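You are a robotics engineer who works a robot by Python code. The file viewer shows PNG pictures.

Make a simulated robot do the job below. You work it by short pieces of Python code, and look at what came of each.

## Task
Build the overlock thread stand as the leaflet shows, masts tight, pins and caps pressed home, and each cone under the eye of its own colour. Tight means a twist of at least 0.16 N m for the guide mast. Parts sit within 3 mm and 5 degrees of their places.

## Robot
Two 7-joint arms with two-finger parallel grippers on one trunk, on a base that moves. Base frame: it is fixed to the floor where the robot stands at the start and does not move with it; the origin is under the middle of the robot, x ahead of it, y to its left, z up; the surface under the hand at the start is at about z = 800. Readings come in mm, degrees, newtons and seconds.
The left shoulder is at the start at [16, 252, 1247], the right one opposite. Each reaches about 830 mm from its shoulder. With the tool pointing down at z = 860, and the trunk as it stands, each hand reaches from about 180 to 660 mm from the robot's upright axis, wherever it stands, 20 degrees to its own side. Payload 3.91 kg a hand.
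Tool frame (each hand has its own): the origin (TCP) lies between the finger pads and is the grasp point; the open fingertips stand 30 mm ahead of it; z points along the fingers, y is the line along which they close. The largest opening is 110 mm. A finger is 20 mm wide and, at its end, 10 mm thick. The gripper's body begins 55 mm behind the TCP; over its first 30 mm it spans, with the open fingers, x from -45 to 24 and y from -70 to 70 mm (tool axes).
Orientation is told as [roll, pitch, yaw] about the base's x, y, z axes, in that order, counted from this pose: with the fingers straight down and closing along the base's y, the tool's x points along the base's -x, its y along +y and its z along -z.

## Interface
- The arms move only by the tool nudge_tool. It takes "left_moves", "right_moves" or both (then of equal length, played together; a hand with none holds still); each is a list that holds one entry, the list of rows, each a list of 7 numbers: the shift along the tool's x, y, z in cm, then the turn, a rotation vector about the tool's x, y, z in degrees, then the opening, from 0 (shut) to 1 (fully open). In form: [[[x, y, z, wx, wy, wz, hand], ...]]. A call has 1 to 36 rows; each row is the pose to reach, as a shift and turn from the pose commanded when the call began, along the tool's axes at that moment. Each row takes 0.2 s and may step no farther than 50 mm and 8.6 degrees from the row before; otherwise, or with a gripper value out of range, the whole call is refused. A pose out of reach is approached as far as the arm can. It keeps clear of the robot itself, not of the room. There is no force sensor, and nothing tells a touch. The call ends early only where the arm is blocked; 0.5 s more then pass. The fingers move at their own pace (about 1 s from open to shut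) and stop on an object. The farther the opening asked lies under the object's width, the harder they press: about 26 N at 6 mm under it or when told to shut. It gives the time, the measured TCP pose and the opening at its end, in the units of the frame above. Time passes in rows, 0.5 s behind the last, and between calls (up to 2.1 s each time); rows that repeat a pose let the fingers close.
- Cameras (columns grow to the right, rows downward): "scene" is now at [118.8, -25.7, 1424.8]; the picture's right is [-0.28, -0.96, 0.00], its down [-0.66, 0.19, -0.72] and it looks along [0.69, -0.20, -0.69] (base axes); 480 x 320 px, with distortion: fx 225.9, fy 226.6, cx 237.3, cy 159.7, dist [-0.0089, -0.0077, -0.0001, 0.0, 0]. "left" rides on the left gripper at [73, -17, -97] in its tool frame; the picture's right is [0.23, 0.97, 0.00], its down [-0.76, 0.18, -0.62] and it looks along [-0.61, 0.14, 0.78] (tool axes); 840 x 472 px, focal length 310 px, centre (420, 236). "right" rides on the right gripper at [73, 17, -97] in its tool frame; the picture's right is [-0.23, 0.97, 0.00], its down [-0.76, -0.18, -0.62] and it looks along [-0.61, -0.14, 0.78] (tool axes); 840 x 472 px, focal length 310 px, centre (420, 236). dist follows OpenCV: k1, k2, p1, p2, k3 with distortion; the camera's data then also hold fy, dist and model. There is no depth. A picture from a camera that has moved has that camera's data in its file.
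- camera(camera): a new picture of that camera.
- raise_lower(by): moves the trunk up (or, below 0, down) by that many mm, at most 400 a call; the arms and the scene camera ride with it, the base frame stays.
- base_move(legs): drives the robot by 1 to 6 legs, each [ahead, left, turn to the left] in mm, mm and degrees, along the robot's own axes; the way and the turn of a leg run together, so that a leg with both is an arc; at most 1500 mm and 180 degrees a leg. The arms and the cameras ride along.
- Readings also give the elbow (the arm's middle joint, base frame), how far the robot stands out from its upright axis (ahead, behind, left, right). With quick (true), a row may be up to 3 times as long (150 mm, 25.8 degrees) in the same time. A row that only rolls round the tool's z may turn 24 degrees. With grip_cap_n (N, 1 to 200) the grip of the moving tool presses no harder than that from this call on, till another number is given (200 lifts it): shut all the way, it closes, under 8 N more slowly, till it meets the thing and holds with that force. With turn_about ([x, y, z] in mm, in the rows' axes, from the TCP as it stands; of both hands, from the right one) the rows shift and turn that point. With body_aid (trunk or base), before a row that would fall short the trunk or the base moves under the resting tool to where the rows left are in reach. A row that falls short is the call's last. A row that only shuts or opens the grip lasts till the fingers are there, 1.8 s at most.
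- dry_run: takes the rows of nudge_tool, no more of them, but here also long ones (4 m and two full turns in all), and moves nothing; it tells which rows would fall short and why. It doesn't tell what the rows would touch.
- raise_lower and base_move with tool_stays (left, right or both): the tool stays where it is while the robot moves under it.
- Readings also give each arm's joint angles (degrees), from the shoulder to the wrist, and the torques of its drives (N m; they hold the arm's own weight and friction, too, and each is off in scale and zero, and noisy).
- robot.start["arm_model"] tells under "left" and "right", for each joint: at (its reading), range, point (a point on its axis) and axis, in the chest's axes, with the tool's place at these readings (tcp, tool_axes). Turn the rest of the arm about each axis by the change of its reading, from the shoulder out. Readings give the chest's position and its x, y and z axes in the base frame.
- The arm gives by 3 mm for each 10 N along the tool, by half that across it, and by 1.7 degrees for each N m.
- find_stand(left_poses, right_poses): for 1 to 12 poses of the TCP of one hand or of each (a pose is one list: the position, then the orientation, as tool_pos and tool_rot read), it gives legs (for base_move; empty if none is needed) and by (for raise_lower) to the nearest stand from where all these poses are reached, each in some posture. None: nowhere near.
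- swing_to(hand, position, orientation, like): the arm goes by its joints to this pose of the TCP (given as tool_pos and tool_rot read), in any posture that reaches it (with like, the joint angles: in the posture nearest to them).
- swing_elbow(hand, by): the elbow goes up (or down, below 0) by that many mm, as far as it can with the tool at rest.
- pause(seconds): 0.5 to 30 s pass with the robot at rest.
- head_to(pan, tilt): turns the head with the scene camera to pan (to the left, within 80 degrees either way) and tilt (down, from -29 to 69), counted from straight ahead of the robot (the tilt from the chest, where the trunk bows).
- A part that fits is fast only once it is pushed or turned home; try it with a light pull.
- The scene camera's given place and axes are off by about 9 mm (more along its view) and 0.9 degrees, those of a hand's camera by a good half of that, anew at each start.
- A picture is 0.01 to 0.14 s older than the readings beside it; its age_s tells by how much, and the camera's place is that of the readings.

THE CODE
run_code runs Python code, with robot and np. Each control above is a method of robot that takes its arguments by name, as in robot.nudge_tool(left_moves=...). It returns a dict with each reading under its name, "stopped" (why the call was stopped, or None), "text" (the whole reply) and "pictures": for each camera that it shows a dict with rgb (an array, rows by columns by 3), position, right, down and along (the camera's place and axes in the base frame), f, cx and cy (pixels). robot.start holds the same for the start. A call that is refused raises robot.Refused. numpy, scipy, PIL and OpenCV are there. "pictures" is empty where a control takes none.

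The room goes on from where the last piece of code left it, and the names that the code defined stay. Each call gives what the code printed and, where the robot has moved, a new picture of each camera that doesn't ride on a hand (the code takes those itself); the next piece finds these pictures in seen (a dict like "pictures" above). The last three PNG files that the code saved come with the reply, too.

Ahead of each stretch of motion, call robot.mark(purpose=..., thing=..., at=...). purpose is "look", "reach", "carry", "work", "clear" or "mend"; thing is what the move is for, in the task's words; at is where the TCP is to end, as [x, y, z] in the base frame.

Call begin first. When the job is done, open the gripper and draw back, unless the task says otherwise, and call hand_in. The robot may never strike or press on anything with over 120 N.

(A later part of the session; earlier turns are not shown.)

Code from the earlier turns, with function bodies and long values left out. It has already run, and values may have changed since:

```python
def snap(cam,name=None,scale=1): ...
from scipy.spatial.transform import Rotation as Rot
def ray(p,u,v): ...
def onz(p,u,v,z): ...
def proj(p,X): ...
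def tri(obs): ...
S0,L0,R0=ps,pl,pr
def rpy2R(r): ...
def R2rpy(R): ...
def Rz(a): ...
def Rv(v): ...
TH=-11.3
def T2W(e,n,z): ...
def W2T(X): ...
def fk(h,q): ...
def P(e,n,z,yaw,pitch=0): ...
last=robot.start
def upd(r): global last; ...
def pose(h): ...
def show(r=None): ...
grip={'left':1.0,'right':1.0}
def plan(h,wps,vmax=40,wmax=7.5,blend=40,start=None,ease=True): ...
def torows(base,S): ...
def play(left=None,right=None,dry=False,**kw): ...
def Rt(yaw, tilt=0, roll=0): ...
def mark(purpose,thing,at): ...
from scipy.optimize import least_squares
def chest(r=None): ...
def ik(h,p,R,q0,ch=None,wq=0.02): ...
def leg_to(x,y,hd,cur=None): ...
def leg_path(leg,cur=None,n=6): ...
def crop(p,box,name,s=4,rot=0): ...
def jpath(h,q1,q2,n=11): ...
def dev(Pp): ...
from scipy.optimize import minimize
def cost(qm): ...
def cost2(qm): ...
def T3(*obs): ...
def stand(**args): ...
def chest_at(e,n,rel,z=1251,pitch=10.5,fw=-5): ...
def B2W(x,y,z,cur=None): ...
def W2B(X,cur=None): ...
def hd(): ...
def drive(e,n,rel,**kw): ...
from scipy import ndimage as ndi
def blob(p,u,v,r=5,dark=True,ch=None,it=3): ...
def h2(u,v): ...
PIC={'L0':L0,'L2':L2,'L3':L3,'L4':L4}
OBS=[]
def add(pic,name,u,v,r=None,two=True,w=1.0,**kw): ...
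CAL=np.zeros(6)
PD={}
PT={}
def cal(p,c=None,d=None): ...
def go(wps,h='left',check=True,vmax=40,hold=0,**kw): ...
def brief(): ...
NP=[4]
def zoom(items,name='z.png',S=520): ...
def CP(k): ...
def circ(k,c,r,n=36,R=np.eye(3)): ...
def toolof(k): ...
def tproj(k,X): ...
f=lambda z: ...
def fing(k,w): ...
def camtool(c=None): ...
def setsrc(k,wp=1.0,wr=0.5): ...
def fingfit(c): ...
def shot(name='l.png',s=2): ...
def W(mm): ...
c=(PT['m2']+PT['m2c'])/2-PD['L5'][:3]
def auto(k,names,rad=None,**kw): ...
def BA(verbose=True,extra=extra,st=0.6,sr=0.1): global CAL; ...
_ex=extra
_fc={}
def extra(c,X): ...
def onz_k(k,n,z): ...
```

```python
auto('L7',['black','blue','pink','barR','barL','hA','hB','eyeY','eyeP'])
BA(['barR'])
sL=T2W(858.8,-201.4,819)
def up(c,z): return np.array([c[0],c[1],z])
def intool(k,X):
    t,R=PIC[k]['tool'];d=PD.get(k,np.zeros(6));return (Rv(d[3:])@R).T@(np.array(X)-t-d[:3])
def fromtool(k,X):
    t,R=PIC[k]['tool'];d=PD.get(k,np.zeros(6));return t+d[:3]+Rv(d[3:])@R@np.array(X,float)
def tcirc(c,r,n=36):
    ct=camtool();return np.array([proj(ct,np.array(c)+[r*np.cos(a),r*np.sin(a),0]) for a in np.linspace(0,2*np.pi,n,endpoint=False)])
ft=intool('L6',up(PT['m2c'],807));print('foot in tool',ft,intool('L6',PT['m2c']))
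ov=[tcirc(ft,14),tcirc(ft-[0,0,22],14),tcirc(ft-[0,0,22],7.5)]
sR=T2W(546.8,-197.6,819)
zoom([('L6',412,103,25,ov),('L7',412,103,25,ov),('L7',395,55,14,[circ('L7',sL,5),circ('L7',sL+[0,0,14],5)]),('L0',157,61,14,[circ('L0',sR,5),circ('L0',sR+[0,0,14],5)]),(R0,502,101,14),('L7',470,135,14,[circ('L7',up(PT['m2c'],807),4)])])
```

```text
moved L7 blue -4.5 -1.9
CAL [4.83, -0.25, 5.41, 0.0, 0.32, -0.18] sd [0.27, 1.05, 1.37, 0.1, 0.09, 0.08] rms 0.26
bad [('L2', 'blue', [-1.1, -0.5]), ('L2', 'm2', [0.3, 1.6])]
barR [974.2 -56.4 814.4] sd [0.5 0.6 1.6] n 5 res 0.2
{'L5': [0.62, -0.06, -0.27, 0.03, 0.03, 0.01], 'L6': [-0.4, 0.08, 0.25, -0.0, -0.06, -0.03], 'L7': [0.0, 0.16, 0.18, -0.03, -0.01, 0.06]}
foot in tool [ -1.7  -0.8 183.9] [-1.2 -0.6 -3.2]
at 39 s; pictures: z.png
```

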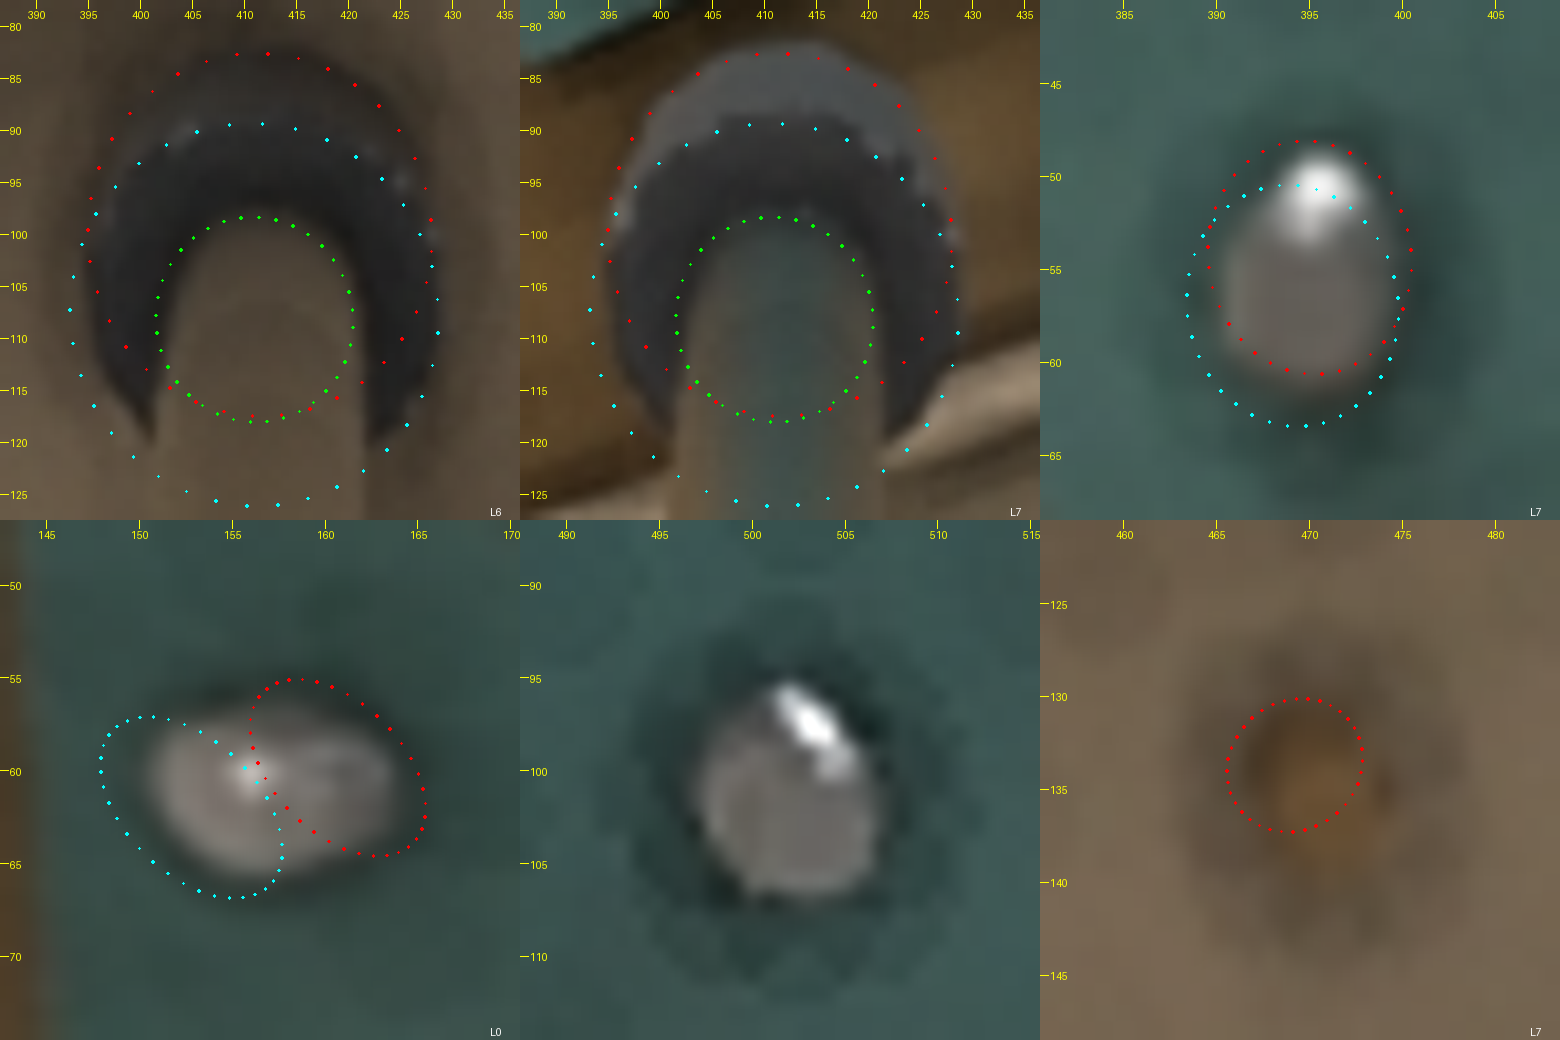

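```python
OBS[:]=[o for o in OBS if o[:2] not in(('L2','blue'),('L2','m2'))];add('L5','blue',905,393,11)
BA(['blue'])
print('studs',W2T(onz(CP('L7'),394.8,56.2,830)),W2T(onz(CP('L7'),395.1,54.5,819)),W2T(onz(CP('L0'),154.6,61.2,830)))
sL=up(onz(CP('L7'),394.8,56.0,830),819)
ft=np.array([-1.0,-0.25,183.9])
def tcp_for(k,X,off,R):
    """TCP reading at which the tool point off lies at X"""
    d=PD.get(k,np.zeros(6));return np.array(X)-Rv(d[3:])@R@off-d[:3]
R=Rt(-47.8)
a=tcp_for('L7',up(sL,848),ft,R);b=tcp_for('L7',up(sL,835),ft,R);print(W2T(b))
go([(a,R,0,20),(b,R,0,8)])
print('err',pose('left')[0]-b)
k=shot()
zoom([('L7',412,103,25,ov),(k,412,103,25,ov),(k,412,103,60,[circ(k,sL,4),circ(k,sL+[0,0,11],4)])])
```

```text
CAL [4.81, -0.36, 5.38, 0.01, 0.33, -0.18] sd [0.27, 1.05, 1.37, 0.1, 0.09, 0.08] rms 0.21
bad []
blue [1043.5 -162.4  911.4] sd [0.6 0.6 1.7] n 3 res 0.1
{'L5': [0.83, 0.07, -0.14, 0.02, 0.05, 0.02], 'L6': [-0.31, 0.12, 0.33, -0.0, -0.06, -0.02], 'L7': [-0.26, 0.01, 0.04, 0.01, -0.04, 0.05]}
studs [ 858.5 -200.7  830. ] [ 858.6 -201.2  819. ] [ 546.2 -197.4  830. ]
[ 857.9 -199.9 1018.9]
t 40.3 stop None baseT [892.4 434.2] -13.8 | T [ 859.1 -198.4 1019.5] [0.1, 0.1, -47.8] w 23.0 
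   q [96.3, 7.5, -88.9, 40.5, 87.1, -87.4, 100.8] tau [23.56, 0.16, 3.06, 0.76, 0.25, 0.2, -0.33] elb [1063.5   30.  1226.3]
err [1.5 1.2 0.6]
picture L8 given-derived [ 2.3 -2.6  1. ]
at 40 s; pictures: scene, l.png, z.png
```

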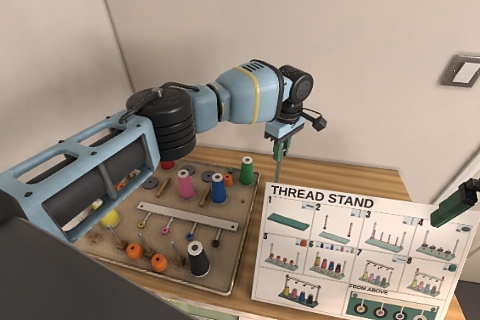

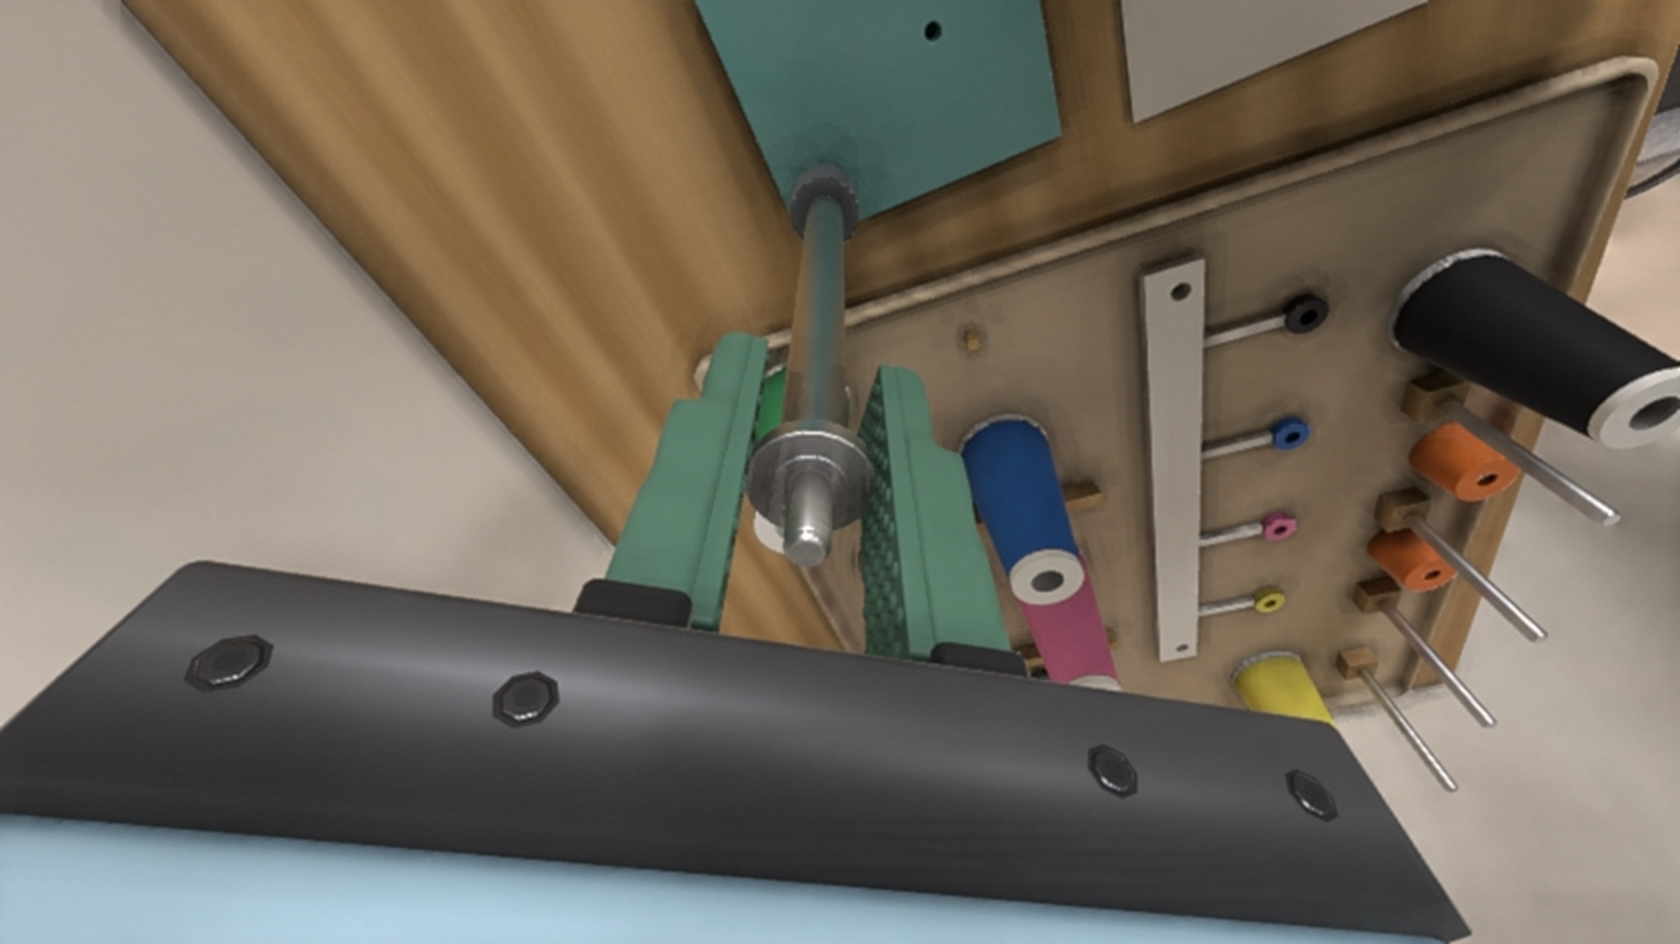

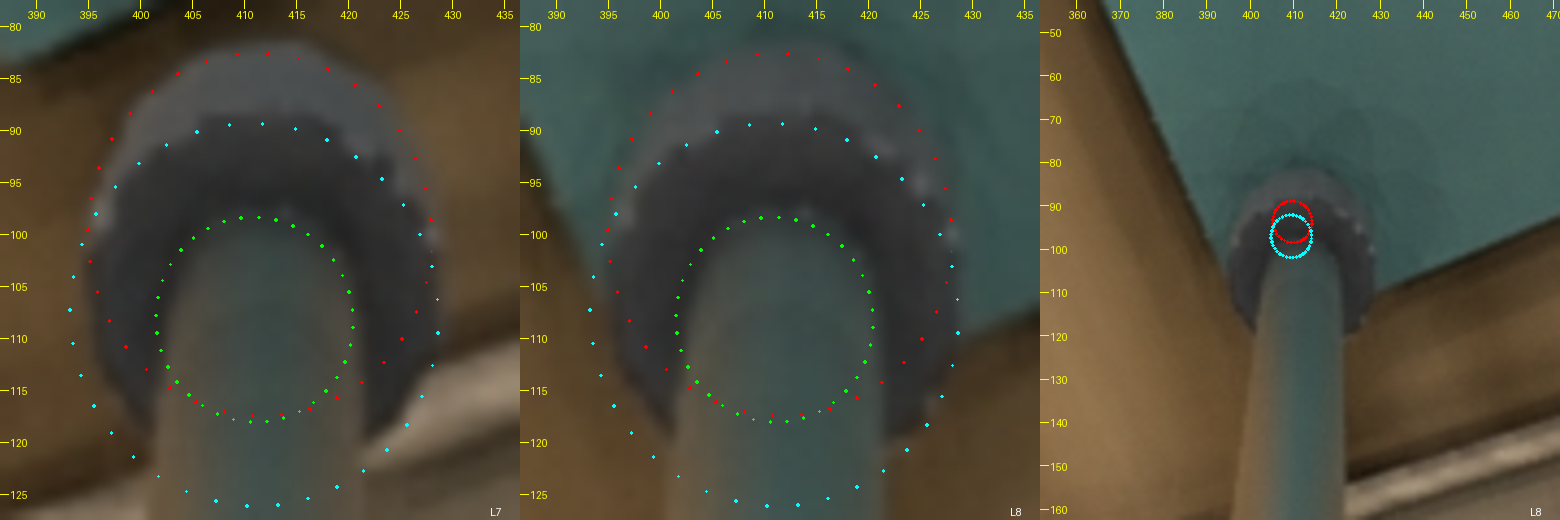

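```python
auto('L8',['blue','barR','barL','hA','hB','eyeY','eyeP']);add('L8','H1',932,31,7)
BA(['H1','H3'])
print('stud',W2T(onz(CP('L7'),394.8,56.0,830)),'foot',W2T(fromtool('L8',ft)))
```

```text
CAL [4.82, -0.4, 5.3, -0.02, 0.33, -0.17] sd [0.26, 1.04, 1.36, 0.09, 0.08, 0.08] rms 0.2
bad []
H1 [ 823.5 -138.2  819.7] sd [0.6 0.6 1.8] n 2 res 0.0
H3 [ 663.1 -136.8  818.9] sd [1.2 0.7 2. ] n 2 res 0.1
{'L6': [-0.23, 0.26, 0.34, 0.0, -0.05, -0.02], 'L7': [-0.11, 0.24, 0.02, 0.01, -0.03, 0.05], 'L8': [-0.3, -0.65, 0.14, -0.02, -0.06, 0.01]}
stud [ 858.5 -200.5  830. ] foot [ 859.7 -199.5  835.7]
at 40 s; pictures: none, as the robot has not moved
```

```python
def rel(wps,h='left',**kw):
    """wps: (dT (table axes), open, speed[, yaw change])"""
    p,R=pose(h)
    return go([(p+Rz(TH)@np.array(w[0],float),Rz(w[3] if len(w)>3 else 0)@R,w[1],w[2]) for w in wps],h=h,**kw)
rel([((-1.2,-1.0,-1),0,1.5),((-1.2,-1.0,-12),0,5)])
k=shot()
zoom([('L8',412,103,25,ov),(k,412,103,25,ov),(k,404,250,45)])
```

```text
t 41.6 stop None baseT [892.4 434.2] -13.8 | T [ 855.1 -200.6 1015.8] [0.0, 0.1, -47.8] w 23.0 
   q [95.7, 6.2, -88.7, 38.0, 86.7, -86.9, 99.6] tau [15.31, 0.92, 0.06, 0.55, 0.16, 0.25, -0.24] elb [1056.1   31.  1222. ]
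picture L9 given-derived [ 2.4 -1.6 -0.2]
at 42 s; pictures: scene, l.png, z.png
```

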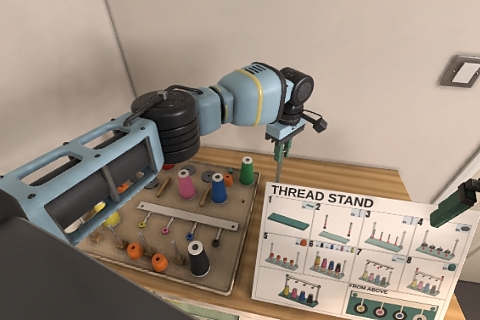

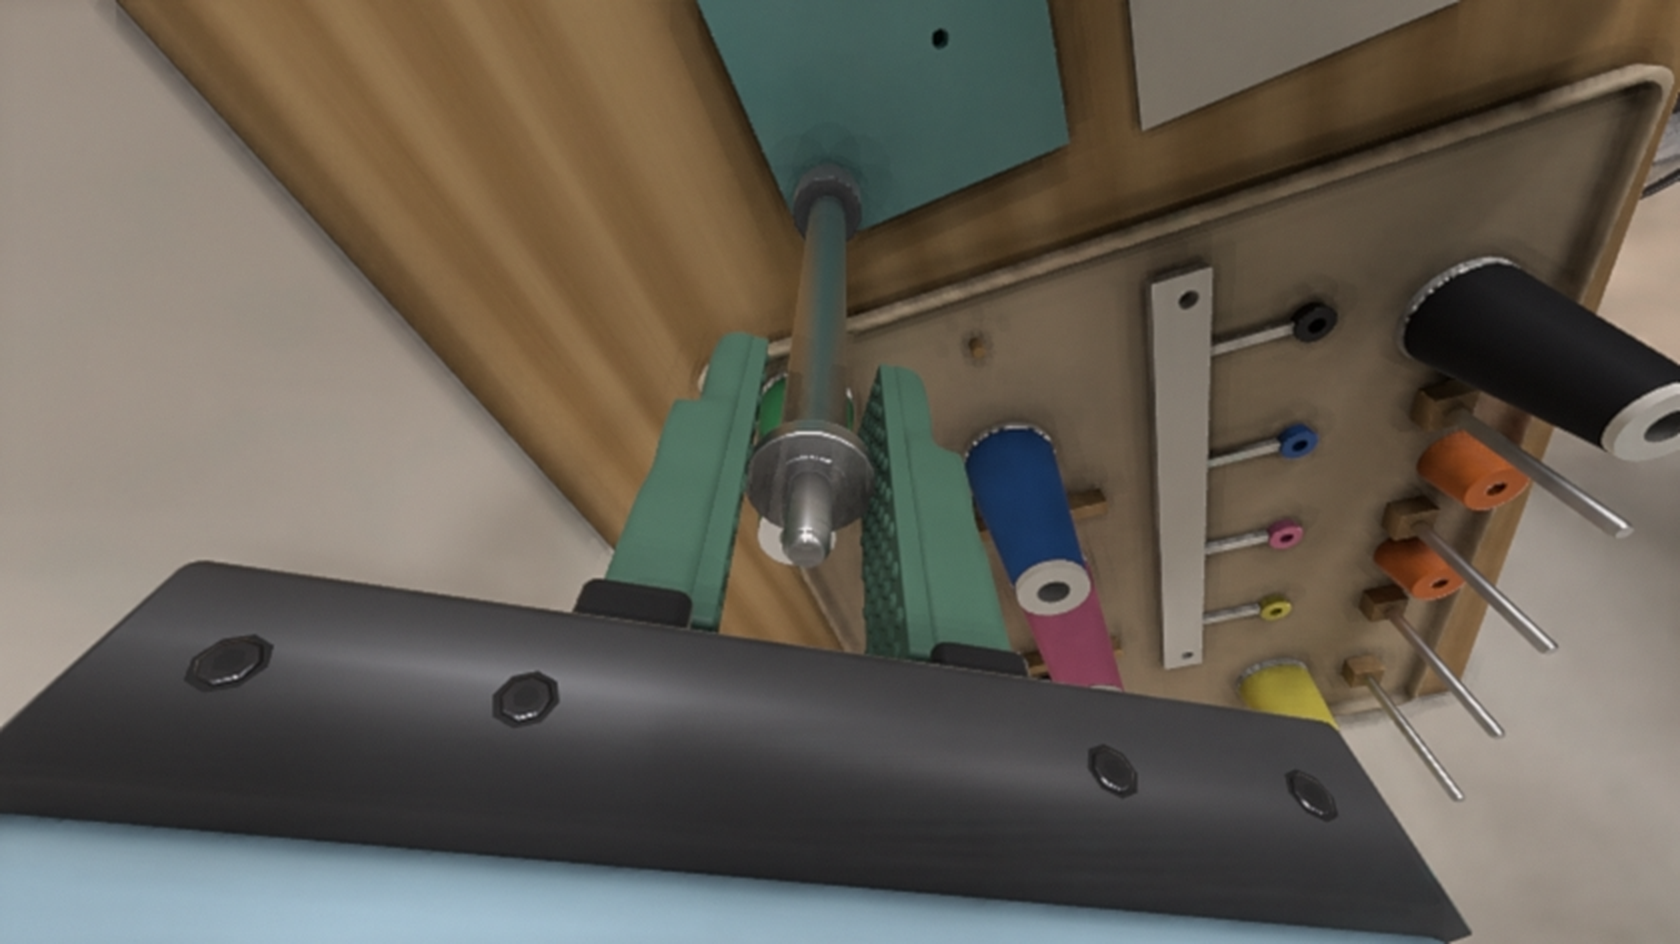

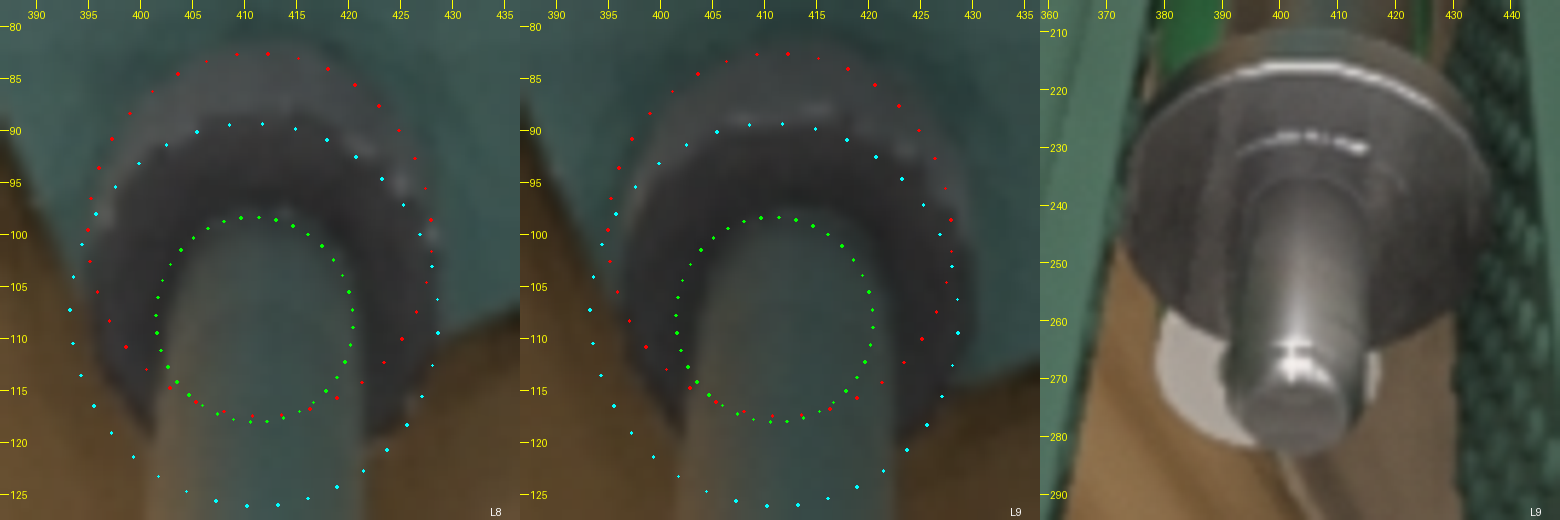

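```python
auto('L9',['blue','barR','barL','hA','hB','eyeY','eyeP','H1'])
BA(['H1'])
def shift(k0,k1,box):
    """subpixel shift of a patch from picture k0 to k1 (gradient-based)"""
    u0,v0,u1,v1=box
    g=[PIC[k]['rgb'].astype(np.float32).mean(2) for k in(k0,k1)]
    g=[np.hypot(*np.gradient(ndi.gaussian_filter(x,0.8))) for x in g]
    yy,xx=np.mgrid[v0:v1,u0:u1].astype(float);a=g[0][v0:v1,u0:u1];a=(a-a.mean())/a.std()
    def c(d):
        b=ndi.map_coordinates(g[1],[yy+d[1],xx+d[0]],order=1);return -np.mean(a*(b-b.mean())/b.std())
    d0=min(((x,y) for x in range(-8,9) for y in range(-8,9)),key=c)
    s=minimize(c,np.array(d0)+.1,method='Nelder-Mead',options=dict(xatol=.02,initial_simplex=np.array(d0)+[[0,0],[.5,0],[0,.5]]));return s.x,-s.fun
def toolpt(u,v,z):
    o,d=ray(camtool(),u,v);return o+d*(z-o[2])/d[2]
for kk in('L6','L7','L9'): print(kk,shift('L8',kk,(399,93,425,116)),shift('L8',kk,(385,205,425,285)))
d,_=shift('L8','L9',(399,93,425,116));uv=proj(camtool(),ft-[0,0,22]);f9=toolpt(*(uv+d),ft[2]-22);f9=ft+(f9-(ft-[0,0,22]))*187/165
print('foot tool',f9,'world',W2T(fromtool('L9',f9)),'L8 foot',W2T(fromtool('L8',ft)),'stud',W2T(onz(CP('L7'),394.8,56.0,830)))
zoom([('L7',395,55,10,[circ('L7',sL,4),circ('L7',sL+[0,0,12],4)]),('L0',157,61,10,[circ('L0',sR,4),circ('L0',sR+[0,0,12],4)])])
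```

```text
CAL [4.86, -0.27, 5.24, -0.01, 0.31, -0.17] sd [0.26, 1.04, 1.36, 0.09, 0.08, 0.08] rms 0.2
bad [('L4', 'm2c', [-0.6, -1.2])]
H1 [ 823.2 -138.4  819.5] sd [0.5 0.5 1.7] n 3 res 0.1
{'L7': [-0.28, 0.18, 0.08, 0.02, -0.02, 0.05], 'L8': [-0.65, -0.71, 0.32, -0.01, -0.05, 0.01], 'L9': [0.91, 0.1, -0.35, -0.02, -0.0, 0.02]}
L6 (array([ 0. , -0.1]), np.float64(0.8838950991630554)) (array([0.1, 0. ]), np.float64(0.8223344683647156))
L7 (array([ 0. , -0.1]), np.float64(0.9816578030586243)) (array([ 0.1, -0. ]), np.float64(0.8326209783554077))
L9 (array([ 1.1, -0.1]), np.float64(0.9576841592788696)) (array([-0.3,  0.1]), np.float64(0.8762027025222778))
foot tool [ -0.7   0.7 183.9] world [ 856.7 -200.1  831.6] L8 foot [ 859.4 -199.6  835.9] stud [ 858.3 -200.6  830. ]
at 42 s; pictures: z.png
```

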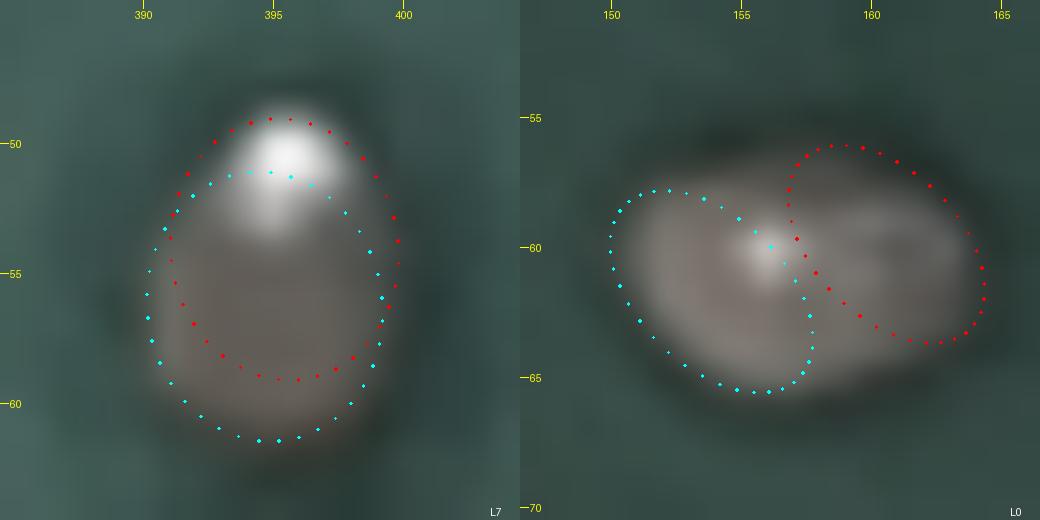

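```python
mark('mend','guide mast',T2W(858,-200,1005))
rel([((0,0,11),0,6),((1.3,0,12),0,1)])
k=shot(s=1)
auto(k,['blue','barR','barL','hA','hB','eyeY','eyeP','H1'])
def pnp(k,st=1.0,sr=0.12):
    ob=[o for o in OBS if o[0]==k and o[1] in PT]
    def f(d):
        p=cal(PIC[k],None,d)
        return np.r_[np.ravel([(proj(p,PT[o[1]])-o[2:4])*o[4]/0.25 for o in ob]),d[:3]/st,d[3:]/sr]
    s=least_squares(f,np.zeros(6),loss='soft_l1',f_scale=2);PD[k]=s.x
    print('pnp',k,np.round(s.x,2).tolist(),'maxres',round(float(np.abs(s.fun[:-6]).max()*.25),2))
pnp(k)
def footnow(k,ref='L8',ft0=ft):
    d,q=shift(ref,k,(399,93,425,116));a=ft0-[0,0,22];f=toolpt(*(proj(camtool(),a)+d),a[2]);return ft0+(f-a)*187/165
f=footnow(k);print(f,W2T(fromtool(k,f)))
```

```text
t 42.7 stop None baseT [892.4 434.2] -13.8 | T [ 858.  -201.6 1019.4] [0.1, 0.1, -47.8] w 23.0 
   q [96.2, 7.0, -88.4, 39.6, 86.6, -87.6, 100.3] tau [23.95, 0.8, 2.85, 1.17, 0.2, 0.16, -0.27] elb [1060.4   30.3 1222.9]
picture L10 given-derived [ 1.3 -0.4  0.6]
pnp L10 [-0.01, 1.18, 0.48, 0.02, -0.03, 0.04] maxres 0.16
[ -1.    0.9 183.9] [ 859.1 -199.8  836. ]
at 43 s; pictures: scene, l.png
```

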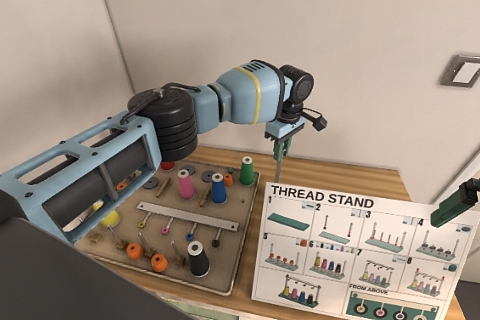

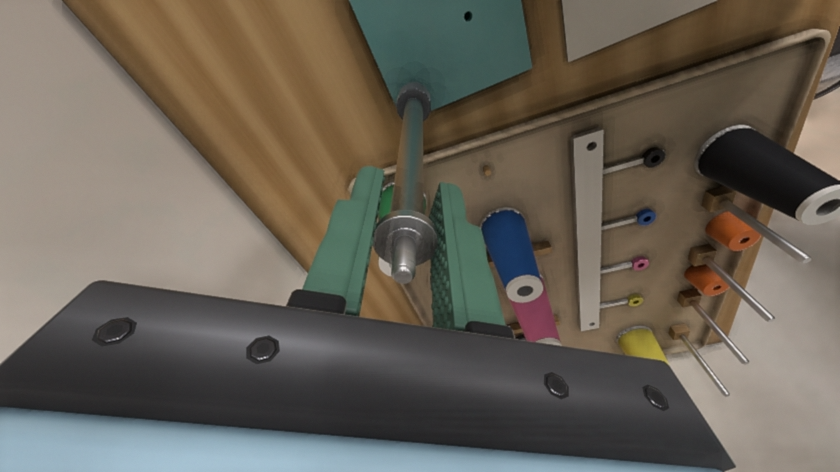

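```python
rel([((-0.5,-0.9,-1.5),0,1.5),((-0.5,-0.9,-9),0,3)])
k=shot(s=1)
auto(k,['blue','barR','barL','hA','hB','eyeY','eyeP','H1']);pnp(k)
f=footnow(k);print(f,W2T(fromtool(k,f)))
```

```text
t 44.1 stop None baseT [892.4 434.2] -13.8 | T [ 858.2 -202.9 1011.2] [0.1, 0.1, -47.8] w 23.0 
   q [95.4, 6.5, -88.4, 38.5, 86.2, -86.9, 99.7] tau [24.47, 1.14, 2.79, 1.66, 0.13, 0.21, -0.21] elb [1060.    31.  1217.8]
picture L11 given-derived [ 0.4 -0.5  0.7]
moved L11 H1 -1.9 2.2
pnp L11 [-0.31, 1.43, 0.02, 0.06, 0.01, 0.02] maxres 0.1
[ -1.    0.8 183.9] [ 858.7 -200.9  827.3]
at 44 s; pictures: scene, l.png
```

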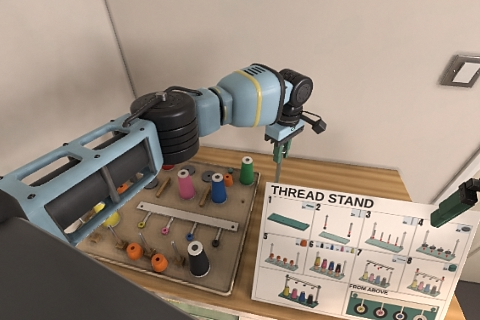

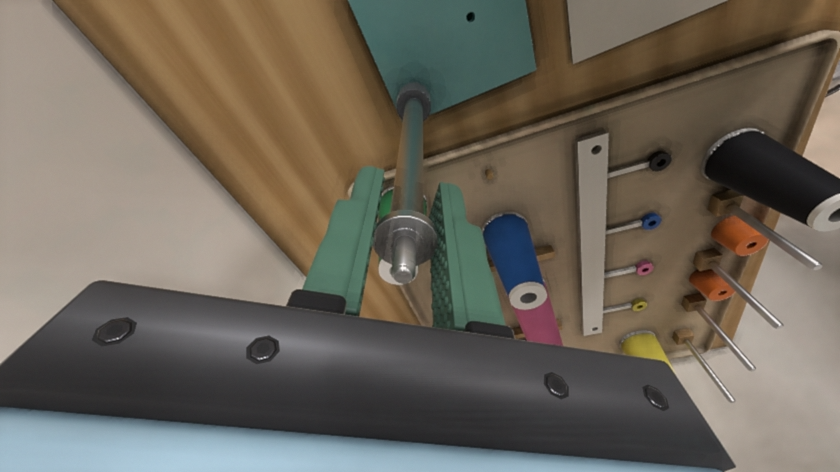

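```python
mark('work','guide mast',T2W(858,-202,1003))
rel([((0,0,-9),0,4)])
k=shot(s=1)
auto(k,['blue','barR','barL','hA','hB','eyeY','eyeP','H1']);pnp(k)
f=footnow(k);print(f,W2T(fromtool(k,f)))
```

```text
t 45.0 stop None baseT [892.4 434.2] -13.8 | T [ 857.5 -202.8 1008.8] [0.1, 0.0, -47.8] w 23.0 
   q [94.9, 5.9, -88.3, 37.2, 85.9, -86.6, 99.1] tau [15.88, -0.81, 0.96, 0.92, 0.32, 0.58, -0.28] elb [1056.7   32.9 1217.5]
picture L12 given-derived [ 1.1 -0.   0.4]
moved L12 H1 -2.7 0.6
pnp L12 [0.68, 1.45, -0.21, 0.05, -0.01, 0.01] maxres 0.18
[ -0.7  -0.  183.9] [ 858.6 -201.3  824.7]
at 45 s; pictures: scene, l.png
```

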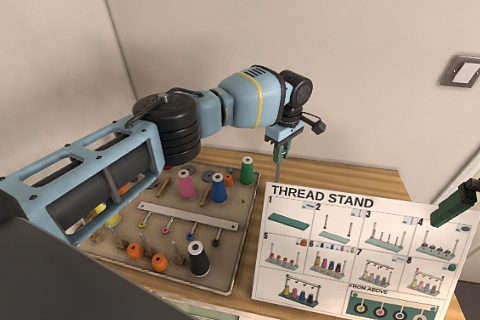

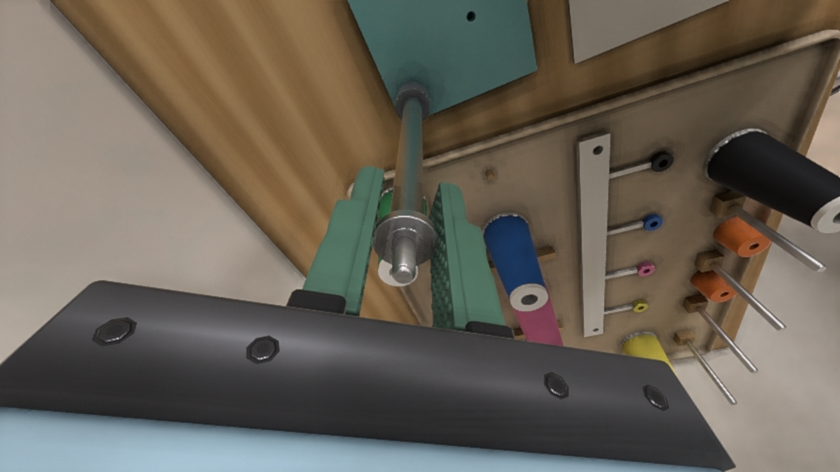

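```python
def twist(deg,step=15,g=0.0,about=None,dz=0):
    n=int(np.ceil(abs(deg)/step))+1;w=np.ones(n);
    if n>2: w[0]=.5;w[-1]=.5
    a=np.cumsum(w)/w.sum()*deg
    kw=dict(turn_about=list(map(float,about))) if about is not None else {}
    r=upd(robot.nudge_tool(left_moves=[[[0,0,float(dz/10*x/deg),0,0,float(x),g] for x in a]],**kw));grip['left']=g;brief();return r
twist(130,about=[-0.7,-0.2,0])
k=shot()
```

```text
t 47.4 stop None baseT [892.4 434.2] -13.8 | T [ 857.8 -202.9 1008.5] [0.2, -0.3, -177.5] w 23.0 
   q [95.0, 6.5, -88.9, 38.3, 86.4, -86.0, -30.2] tau [17.18, 0.7, 0.96, 0.74, 0.05, 0.33, -0.29] elb [1059.4   33.5 1219.1]
picture L13 given-derived [ 1.  -0.6  0.4]
at 47 s; pictures: scene, l.png
```

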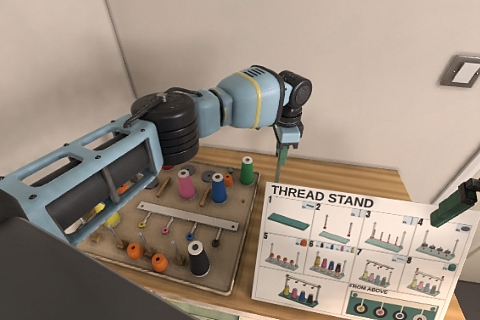

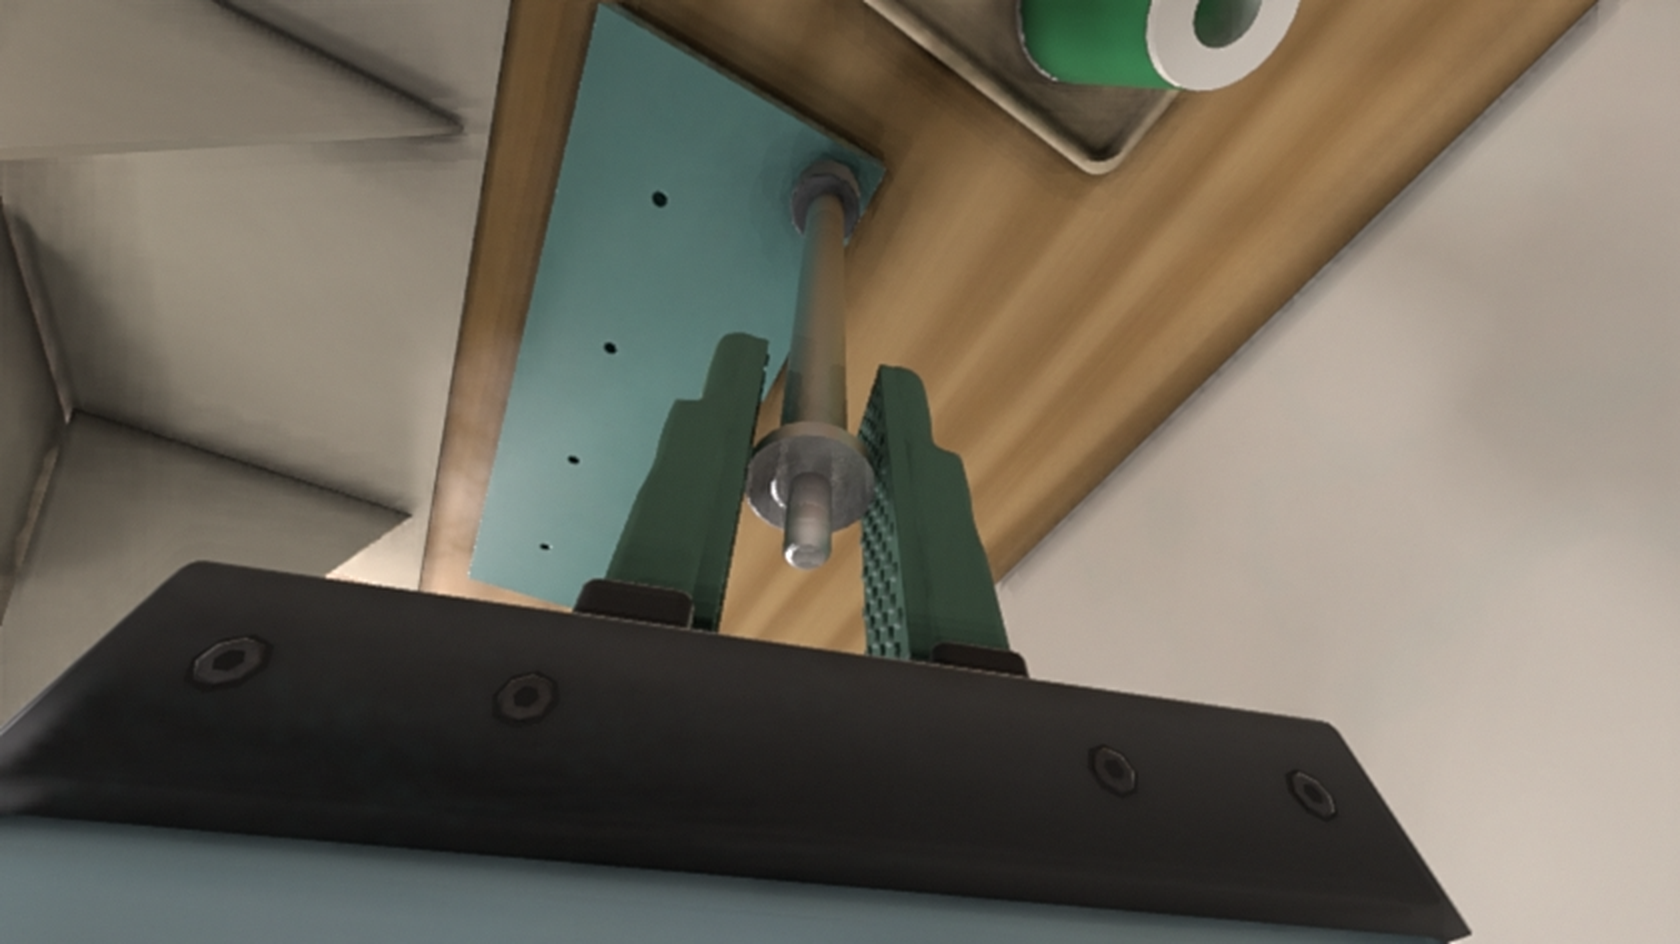

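```python
add('L13','H1',659,199,7);add('L13','H2',610,348,6);add('L13','H3',573,460,5);add('L13','H4',545,547,4)
twist(132,about=[-0.7,-0.2,0])
k=shot()
```

```text
t 49.7 stop None baseT [892.4 434.2] -13.8 | T [ 857.1 -202.3 1006.8] [0.0, 0.4, 50.7] w 23.0 
   q [94.7, 6.2, -88.5, 37.7, 86.0, -85.9, -162.3] tau [17.41, 0.0, 1.48, 2.01, 0.24, 1.0, -0.26] elb [1056.2   35.  1216.9]
picture L14 given-derived [ 3.  -0.6  0.8]
at 50 s; pictures: scene, l.png
```

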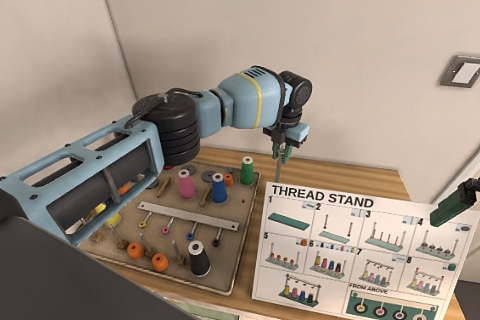

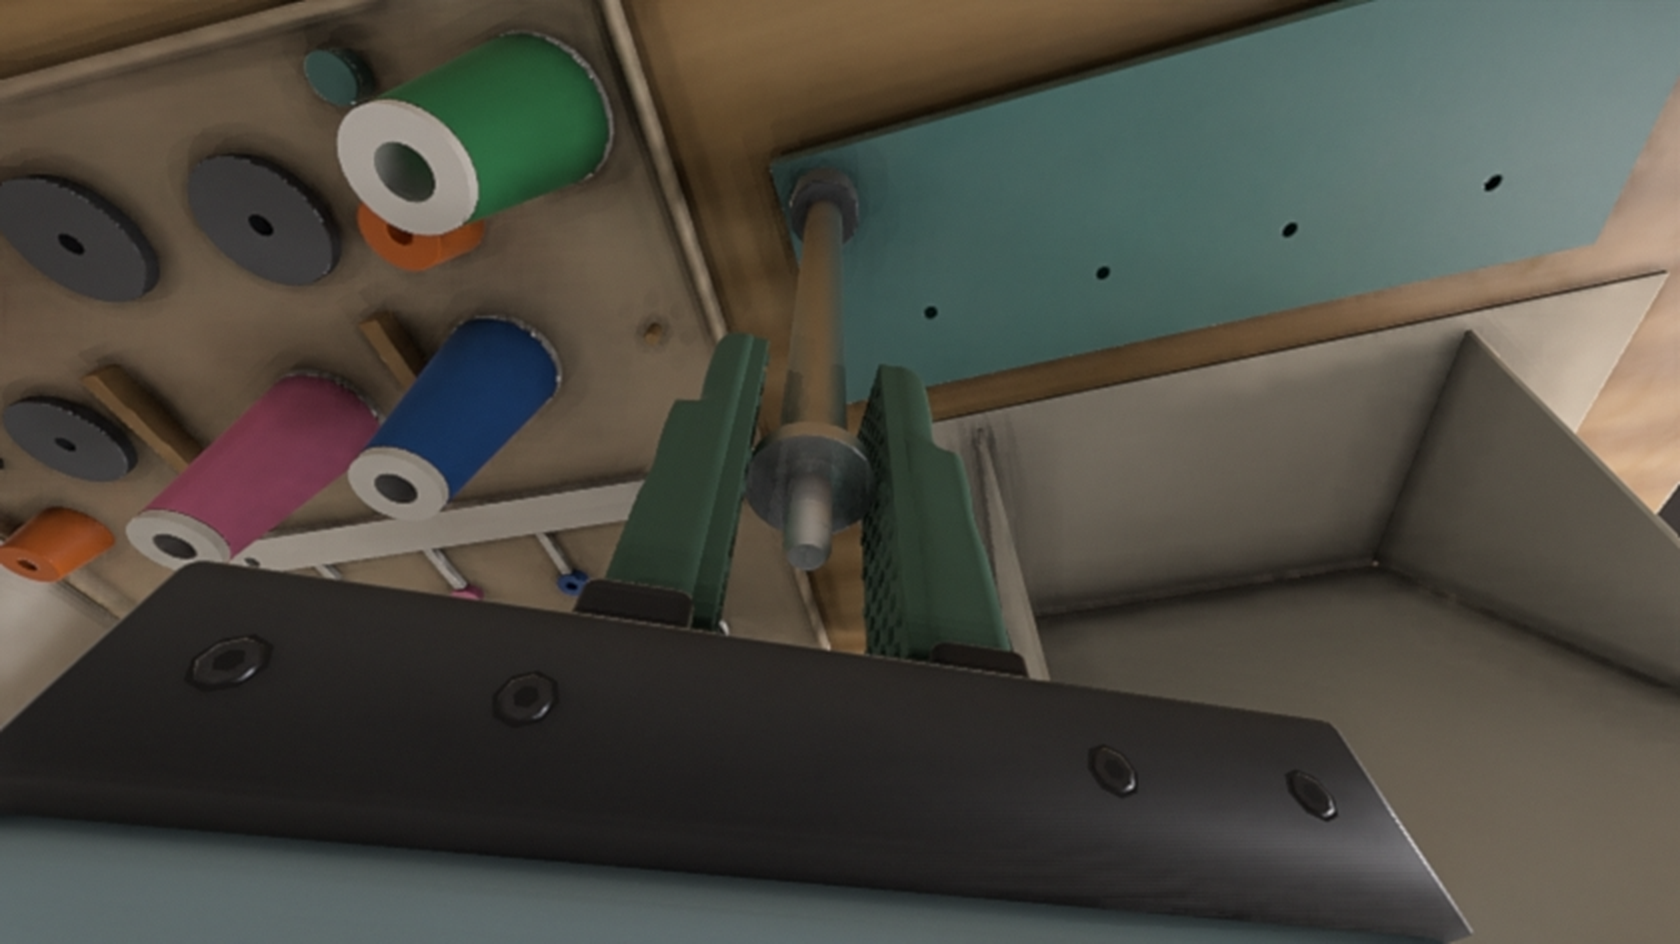

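```python
for a in [('H1',931,312,6),('H2',1103,272,6),('H3',1289,229,7),('H4',1493,182,8),('d4',261,225,10),('d3',71,243,11),('d1',65,444,8),('blue',396,488,18),('pink',175,546,17)]: add('L14',*a)
for kk in('L9','L10','L11'): OBS[:]=[o for o in OBS if o[0]!=kk]
BA(True,st=0.8)
for kk in('L12','L13','L14'):
    f=footnow(kk);print(kk,f,W2T(fromtool(kk,f)),'tcp',W2T(fromtool(kk,[0,0,0])))
zoom([('L12',412,103,25,ov),('L13',412,103,25,ov),('L14',412,103,25,ov),('L12',404,250,45),('L13',404,250,45),('L14',404,250,45)])
```

```text
CAL [4.94, -0.39, 4.96, -0.03, 0.26, -0.19] sd [0.22, 1.1, 1.41, 0.07, 0.07, 0.07] rms 0.18
bad [('L4', 'm2c', [-0.6, -1.2])]
H1 [ 822.8 -139.2  819.5] sd [0.4 0.4 1.8] n 5 res 0.2
H2 [ 742.9 -138.2  819.6] sd [0.6 0.5 1.8] n 3 res 0.0
H3 [ 662.8 -137.2  819.6] sd [0.7 0.5 1.8] n 4 res 0.1
H4 [ 583.  -136.2  819.7] sd [0.8 0.6 1.8] n 3 res 0.1
barL [1284.7  -77.8  814.6] sd [0.8 0.7 1.8] n 8 res 0.1
barR [973.8 -56.7 814.6] sd [0.4 0.5 1.7] n 7 res 0.2
black [1039.1   73.2  911.7] sd [0.5 0.5 1.7] n 5 res 0.1
blue [1043.1 -162.8  911.8] sd [0.5 0.4 1.7] n 6 res 0.1
d1 [1307.6 -182.8  814.9] sd [0.9 0.8 1.9] n 4 res 0.1
d2 [1363.1 -257.7  814.8] sd [1.1 1.1 2. ] n 4 res 0.4
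d3 [1193.9 -268.3  815. ] sd [0.8 0.7 1.8] n 4 res 0.0
d4 [1104.1 -253.4  815.2] sd [0.6 0.6 1.8] n 3 res 0.2
eyeP [1173.6   -8.1  814.7] sd [0.7 0.6 1.7] n 7 res 0.2
eyeY [1253.2  -13.6  814.8] sd [0.8 0.7 1.7] n 8 res 0.1
green [ 962.4 -260.5  911.8] sd [0.4 0.6 1.8] n 3 res 0.1
hA [1146.4   87.9  839. ] sd [0.6 0.6 1.7] n 8 res 0.3
hB [1226.4   71.3  839.1] sd [0.7 0.7 1.7] n 8 res 0.1
m1 [1380.9 -190.4 1009.1] sd [8.3 9.6 3.4] n 2 res 0.1
m2 [ 959.2 -160.4 1013.6] sd [0.4 0.5 1.8] n 2 res 0.3
m2c [ 960.2 -160.8  994.6] sd [0.5 0.5 1.8] n 3 res 1.2
p1 [1095.4   71.4  913.9] sd [0.6 0.6 1.7] n 4 res 0.8
p2 [1185.5   65.3  912.5] sd [0.8 0.7 1.8] n 4 res 0.5
p3 [1275.8   59.1  912.7] sd [1.  0.8 1.9] n 3 res 1.3
p4 [1364.5   52.8  913.6] sd [1.4 0.9 2. ] n 2 res 0.3
pink [1155.9 -159.2  911.6] sd [0.6 0.6 1.8] n 5 res 0.1
red [1282.1 -283.4  911.2] sd [0.9 1.4 2. ] n 3 res 0.2
yellow [1359.   -13.1  911.8] sd [1.  0.8 1.8] n 3 res 0.1
{'L12': [0.47, 0.93, -0.21, 0.04, 0.0, 0.03], 'L13': [0.39, 0.95, -0.13, 0.06, -0.05, 0.02], 'L14': [0.68, -0.01, 0.06, 0.03, -0.02, -0.07]}
L12 [ -0.7  -0.  183.9] [ 858.5 -201.9  824.7] tcp [ 857.7 -201.8 1008.6]
L13 [  1.1  -0.4 183.9] [ 858.3 -201.8  824.5] tcp [ 858.  -201.8 1008.4]
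L14 [ -2.3  -0.2 183.9] [ 858.4 -201.2  823. ] tcp [ 857.7 -202.2 1006.9]
at 50 s; pictures: z.png
```

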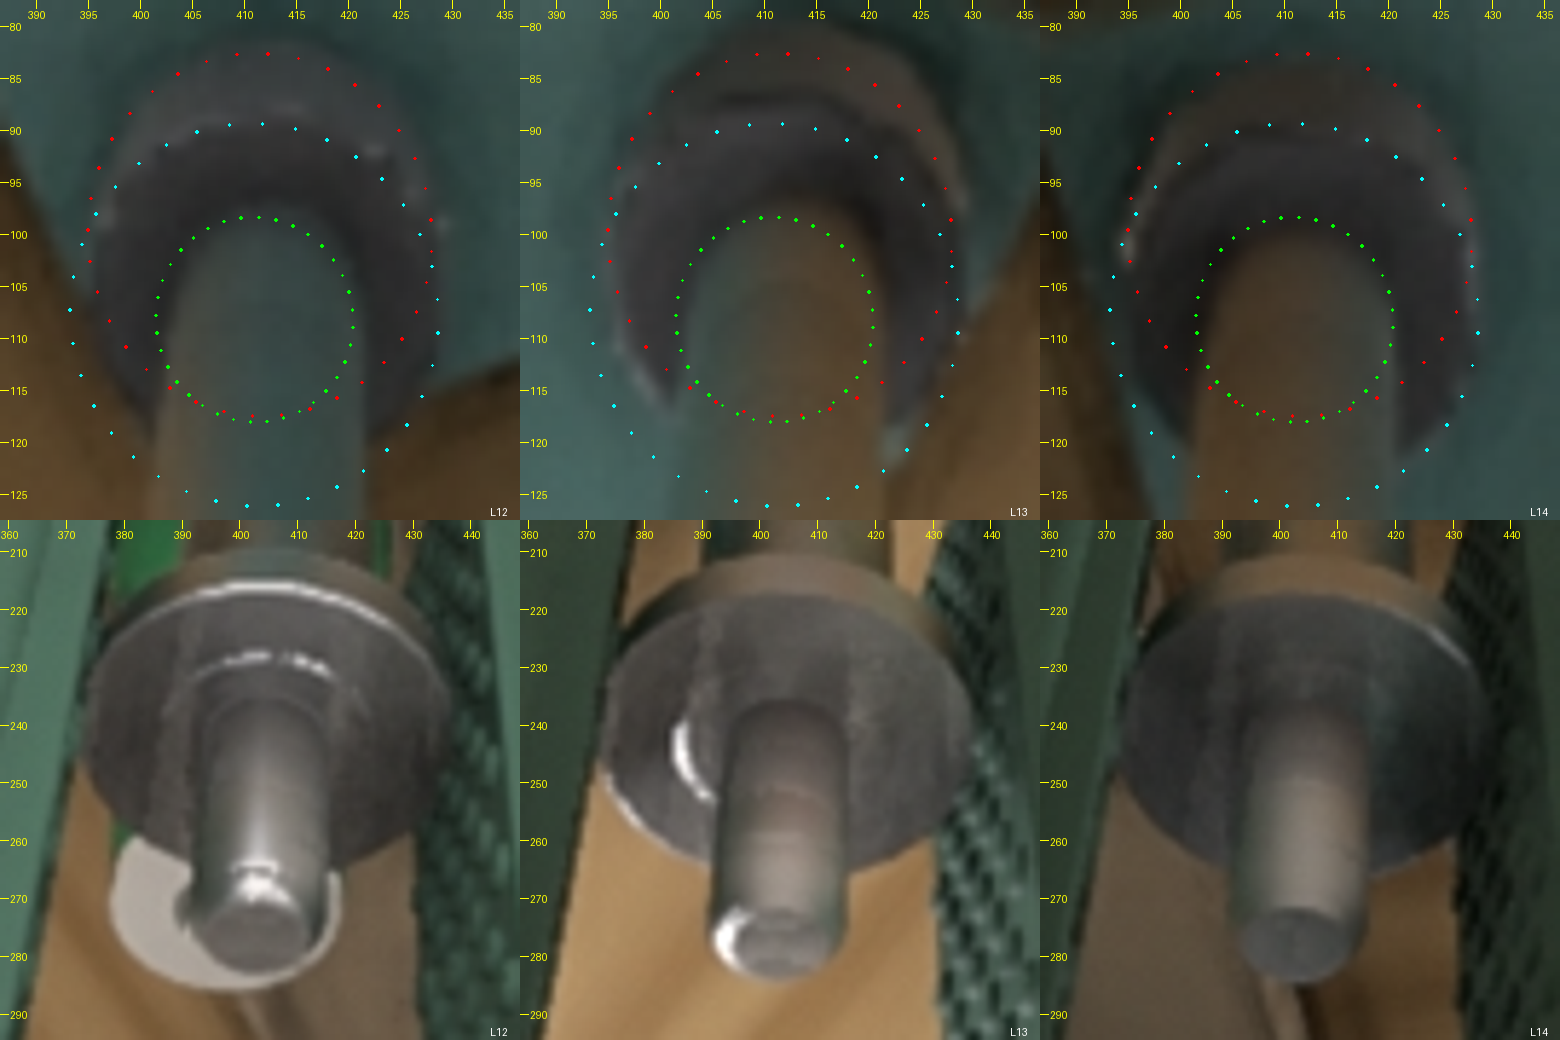

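```python
def regrip(back,wopen=42,dz=0):
    n=int(np.ceil(abs(back)/23))+1;w=np.ones(n);w[0]=.5;w[-1]=.5;a=np.cumsum(w)/w.sum()*back
    rows=[[0,0,dz/10,0,0,0,0.0]] if dz else []
    rows+=[[0,0,dz/10,0,0,0,W(wopen)]]+[[0,0,dz/10,0,0,float(-x),W(wopen)] for x in a]+[[0,0,dz/10,0,0,float(-back),W(wopen)],[0,0,dz/10,0,0,float(-back),0.0]]
    r=upd(robot.nudge_tool(left_moves=[rows]));grip['left']=0;brief();return r
regrip(320,dz=-4.5)
k=shot(s=1)
twist(110,dz=1.5)
k=shot(s=1)
```

```text
t 54.5 stop None baseT [892.4 434.2] -13.8 | T [ 856.7 -203.3 1005.3] [0.2, -0.1, 10.4] w 23.0 
   q [94.9, 6.0, -87.9, 37.6, 85.5, -86.7, 157.5] tau [25.28, 0.51, 3.11, 1.74, 0.14, 0.4, -0.29] elb [1056.2   31.3 1215.4]
picture L15 given-derived [ 1.7 -0.9  0.8]
t 56.7 stop None baseT [892.4 434.3] -13.8 | T [ 858.3 -202.8 1004.1] [0.1, 0.0, -99.8] w 23.0 
   q [95.1, 6.0, -89.0, 37.5, 86.3, -86.2, 47.1] tau [26.85, 0.42, 3.88, 1.18, 0.03, 0.85, -0.2] elb [1054.6   33.7 1218.4]
picture L16 given-derived [ 1.7 -1.2  0.8]
at 57 s; pictures: scene, l.png
```

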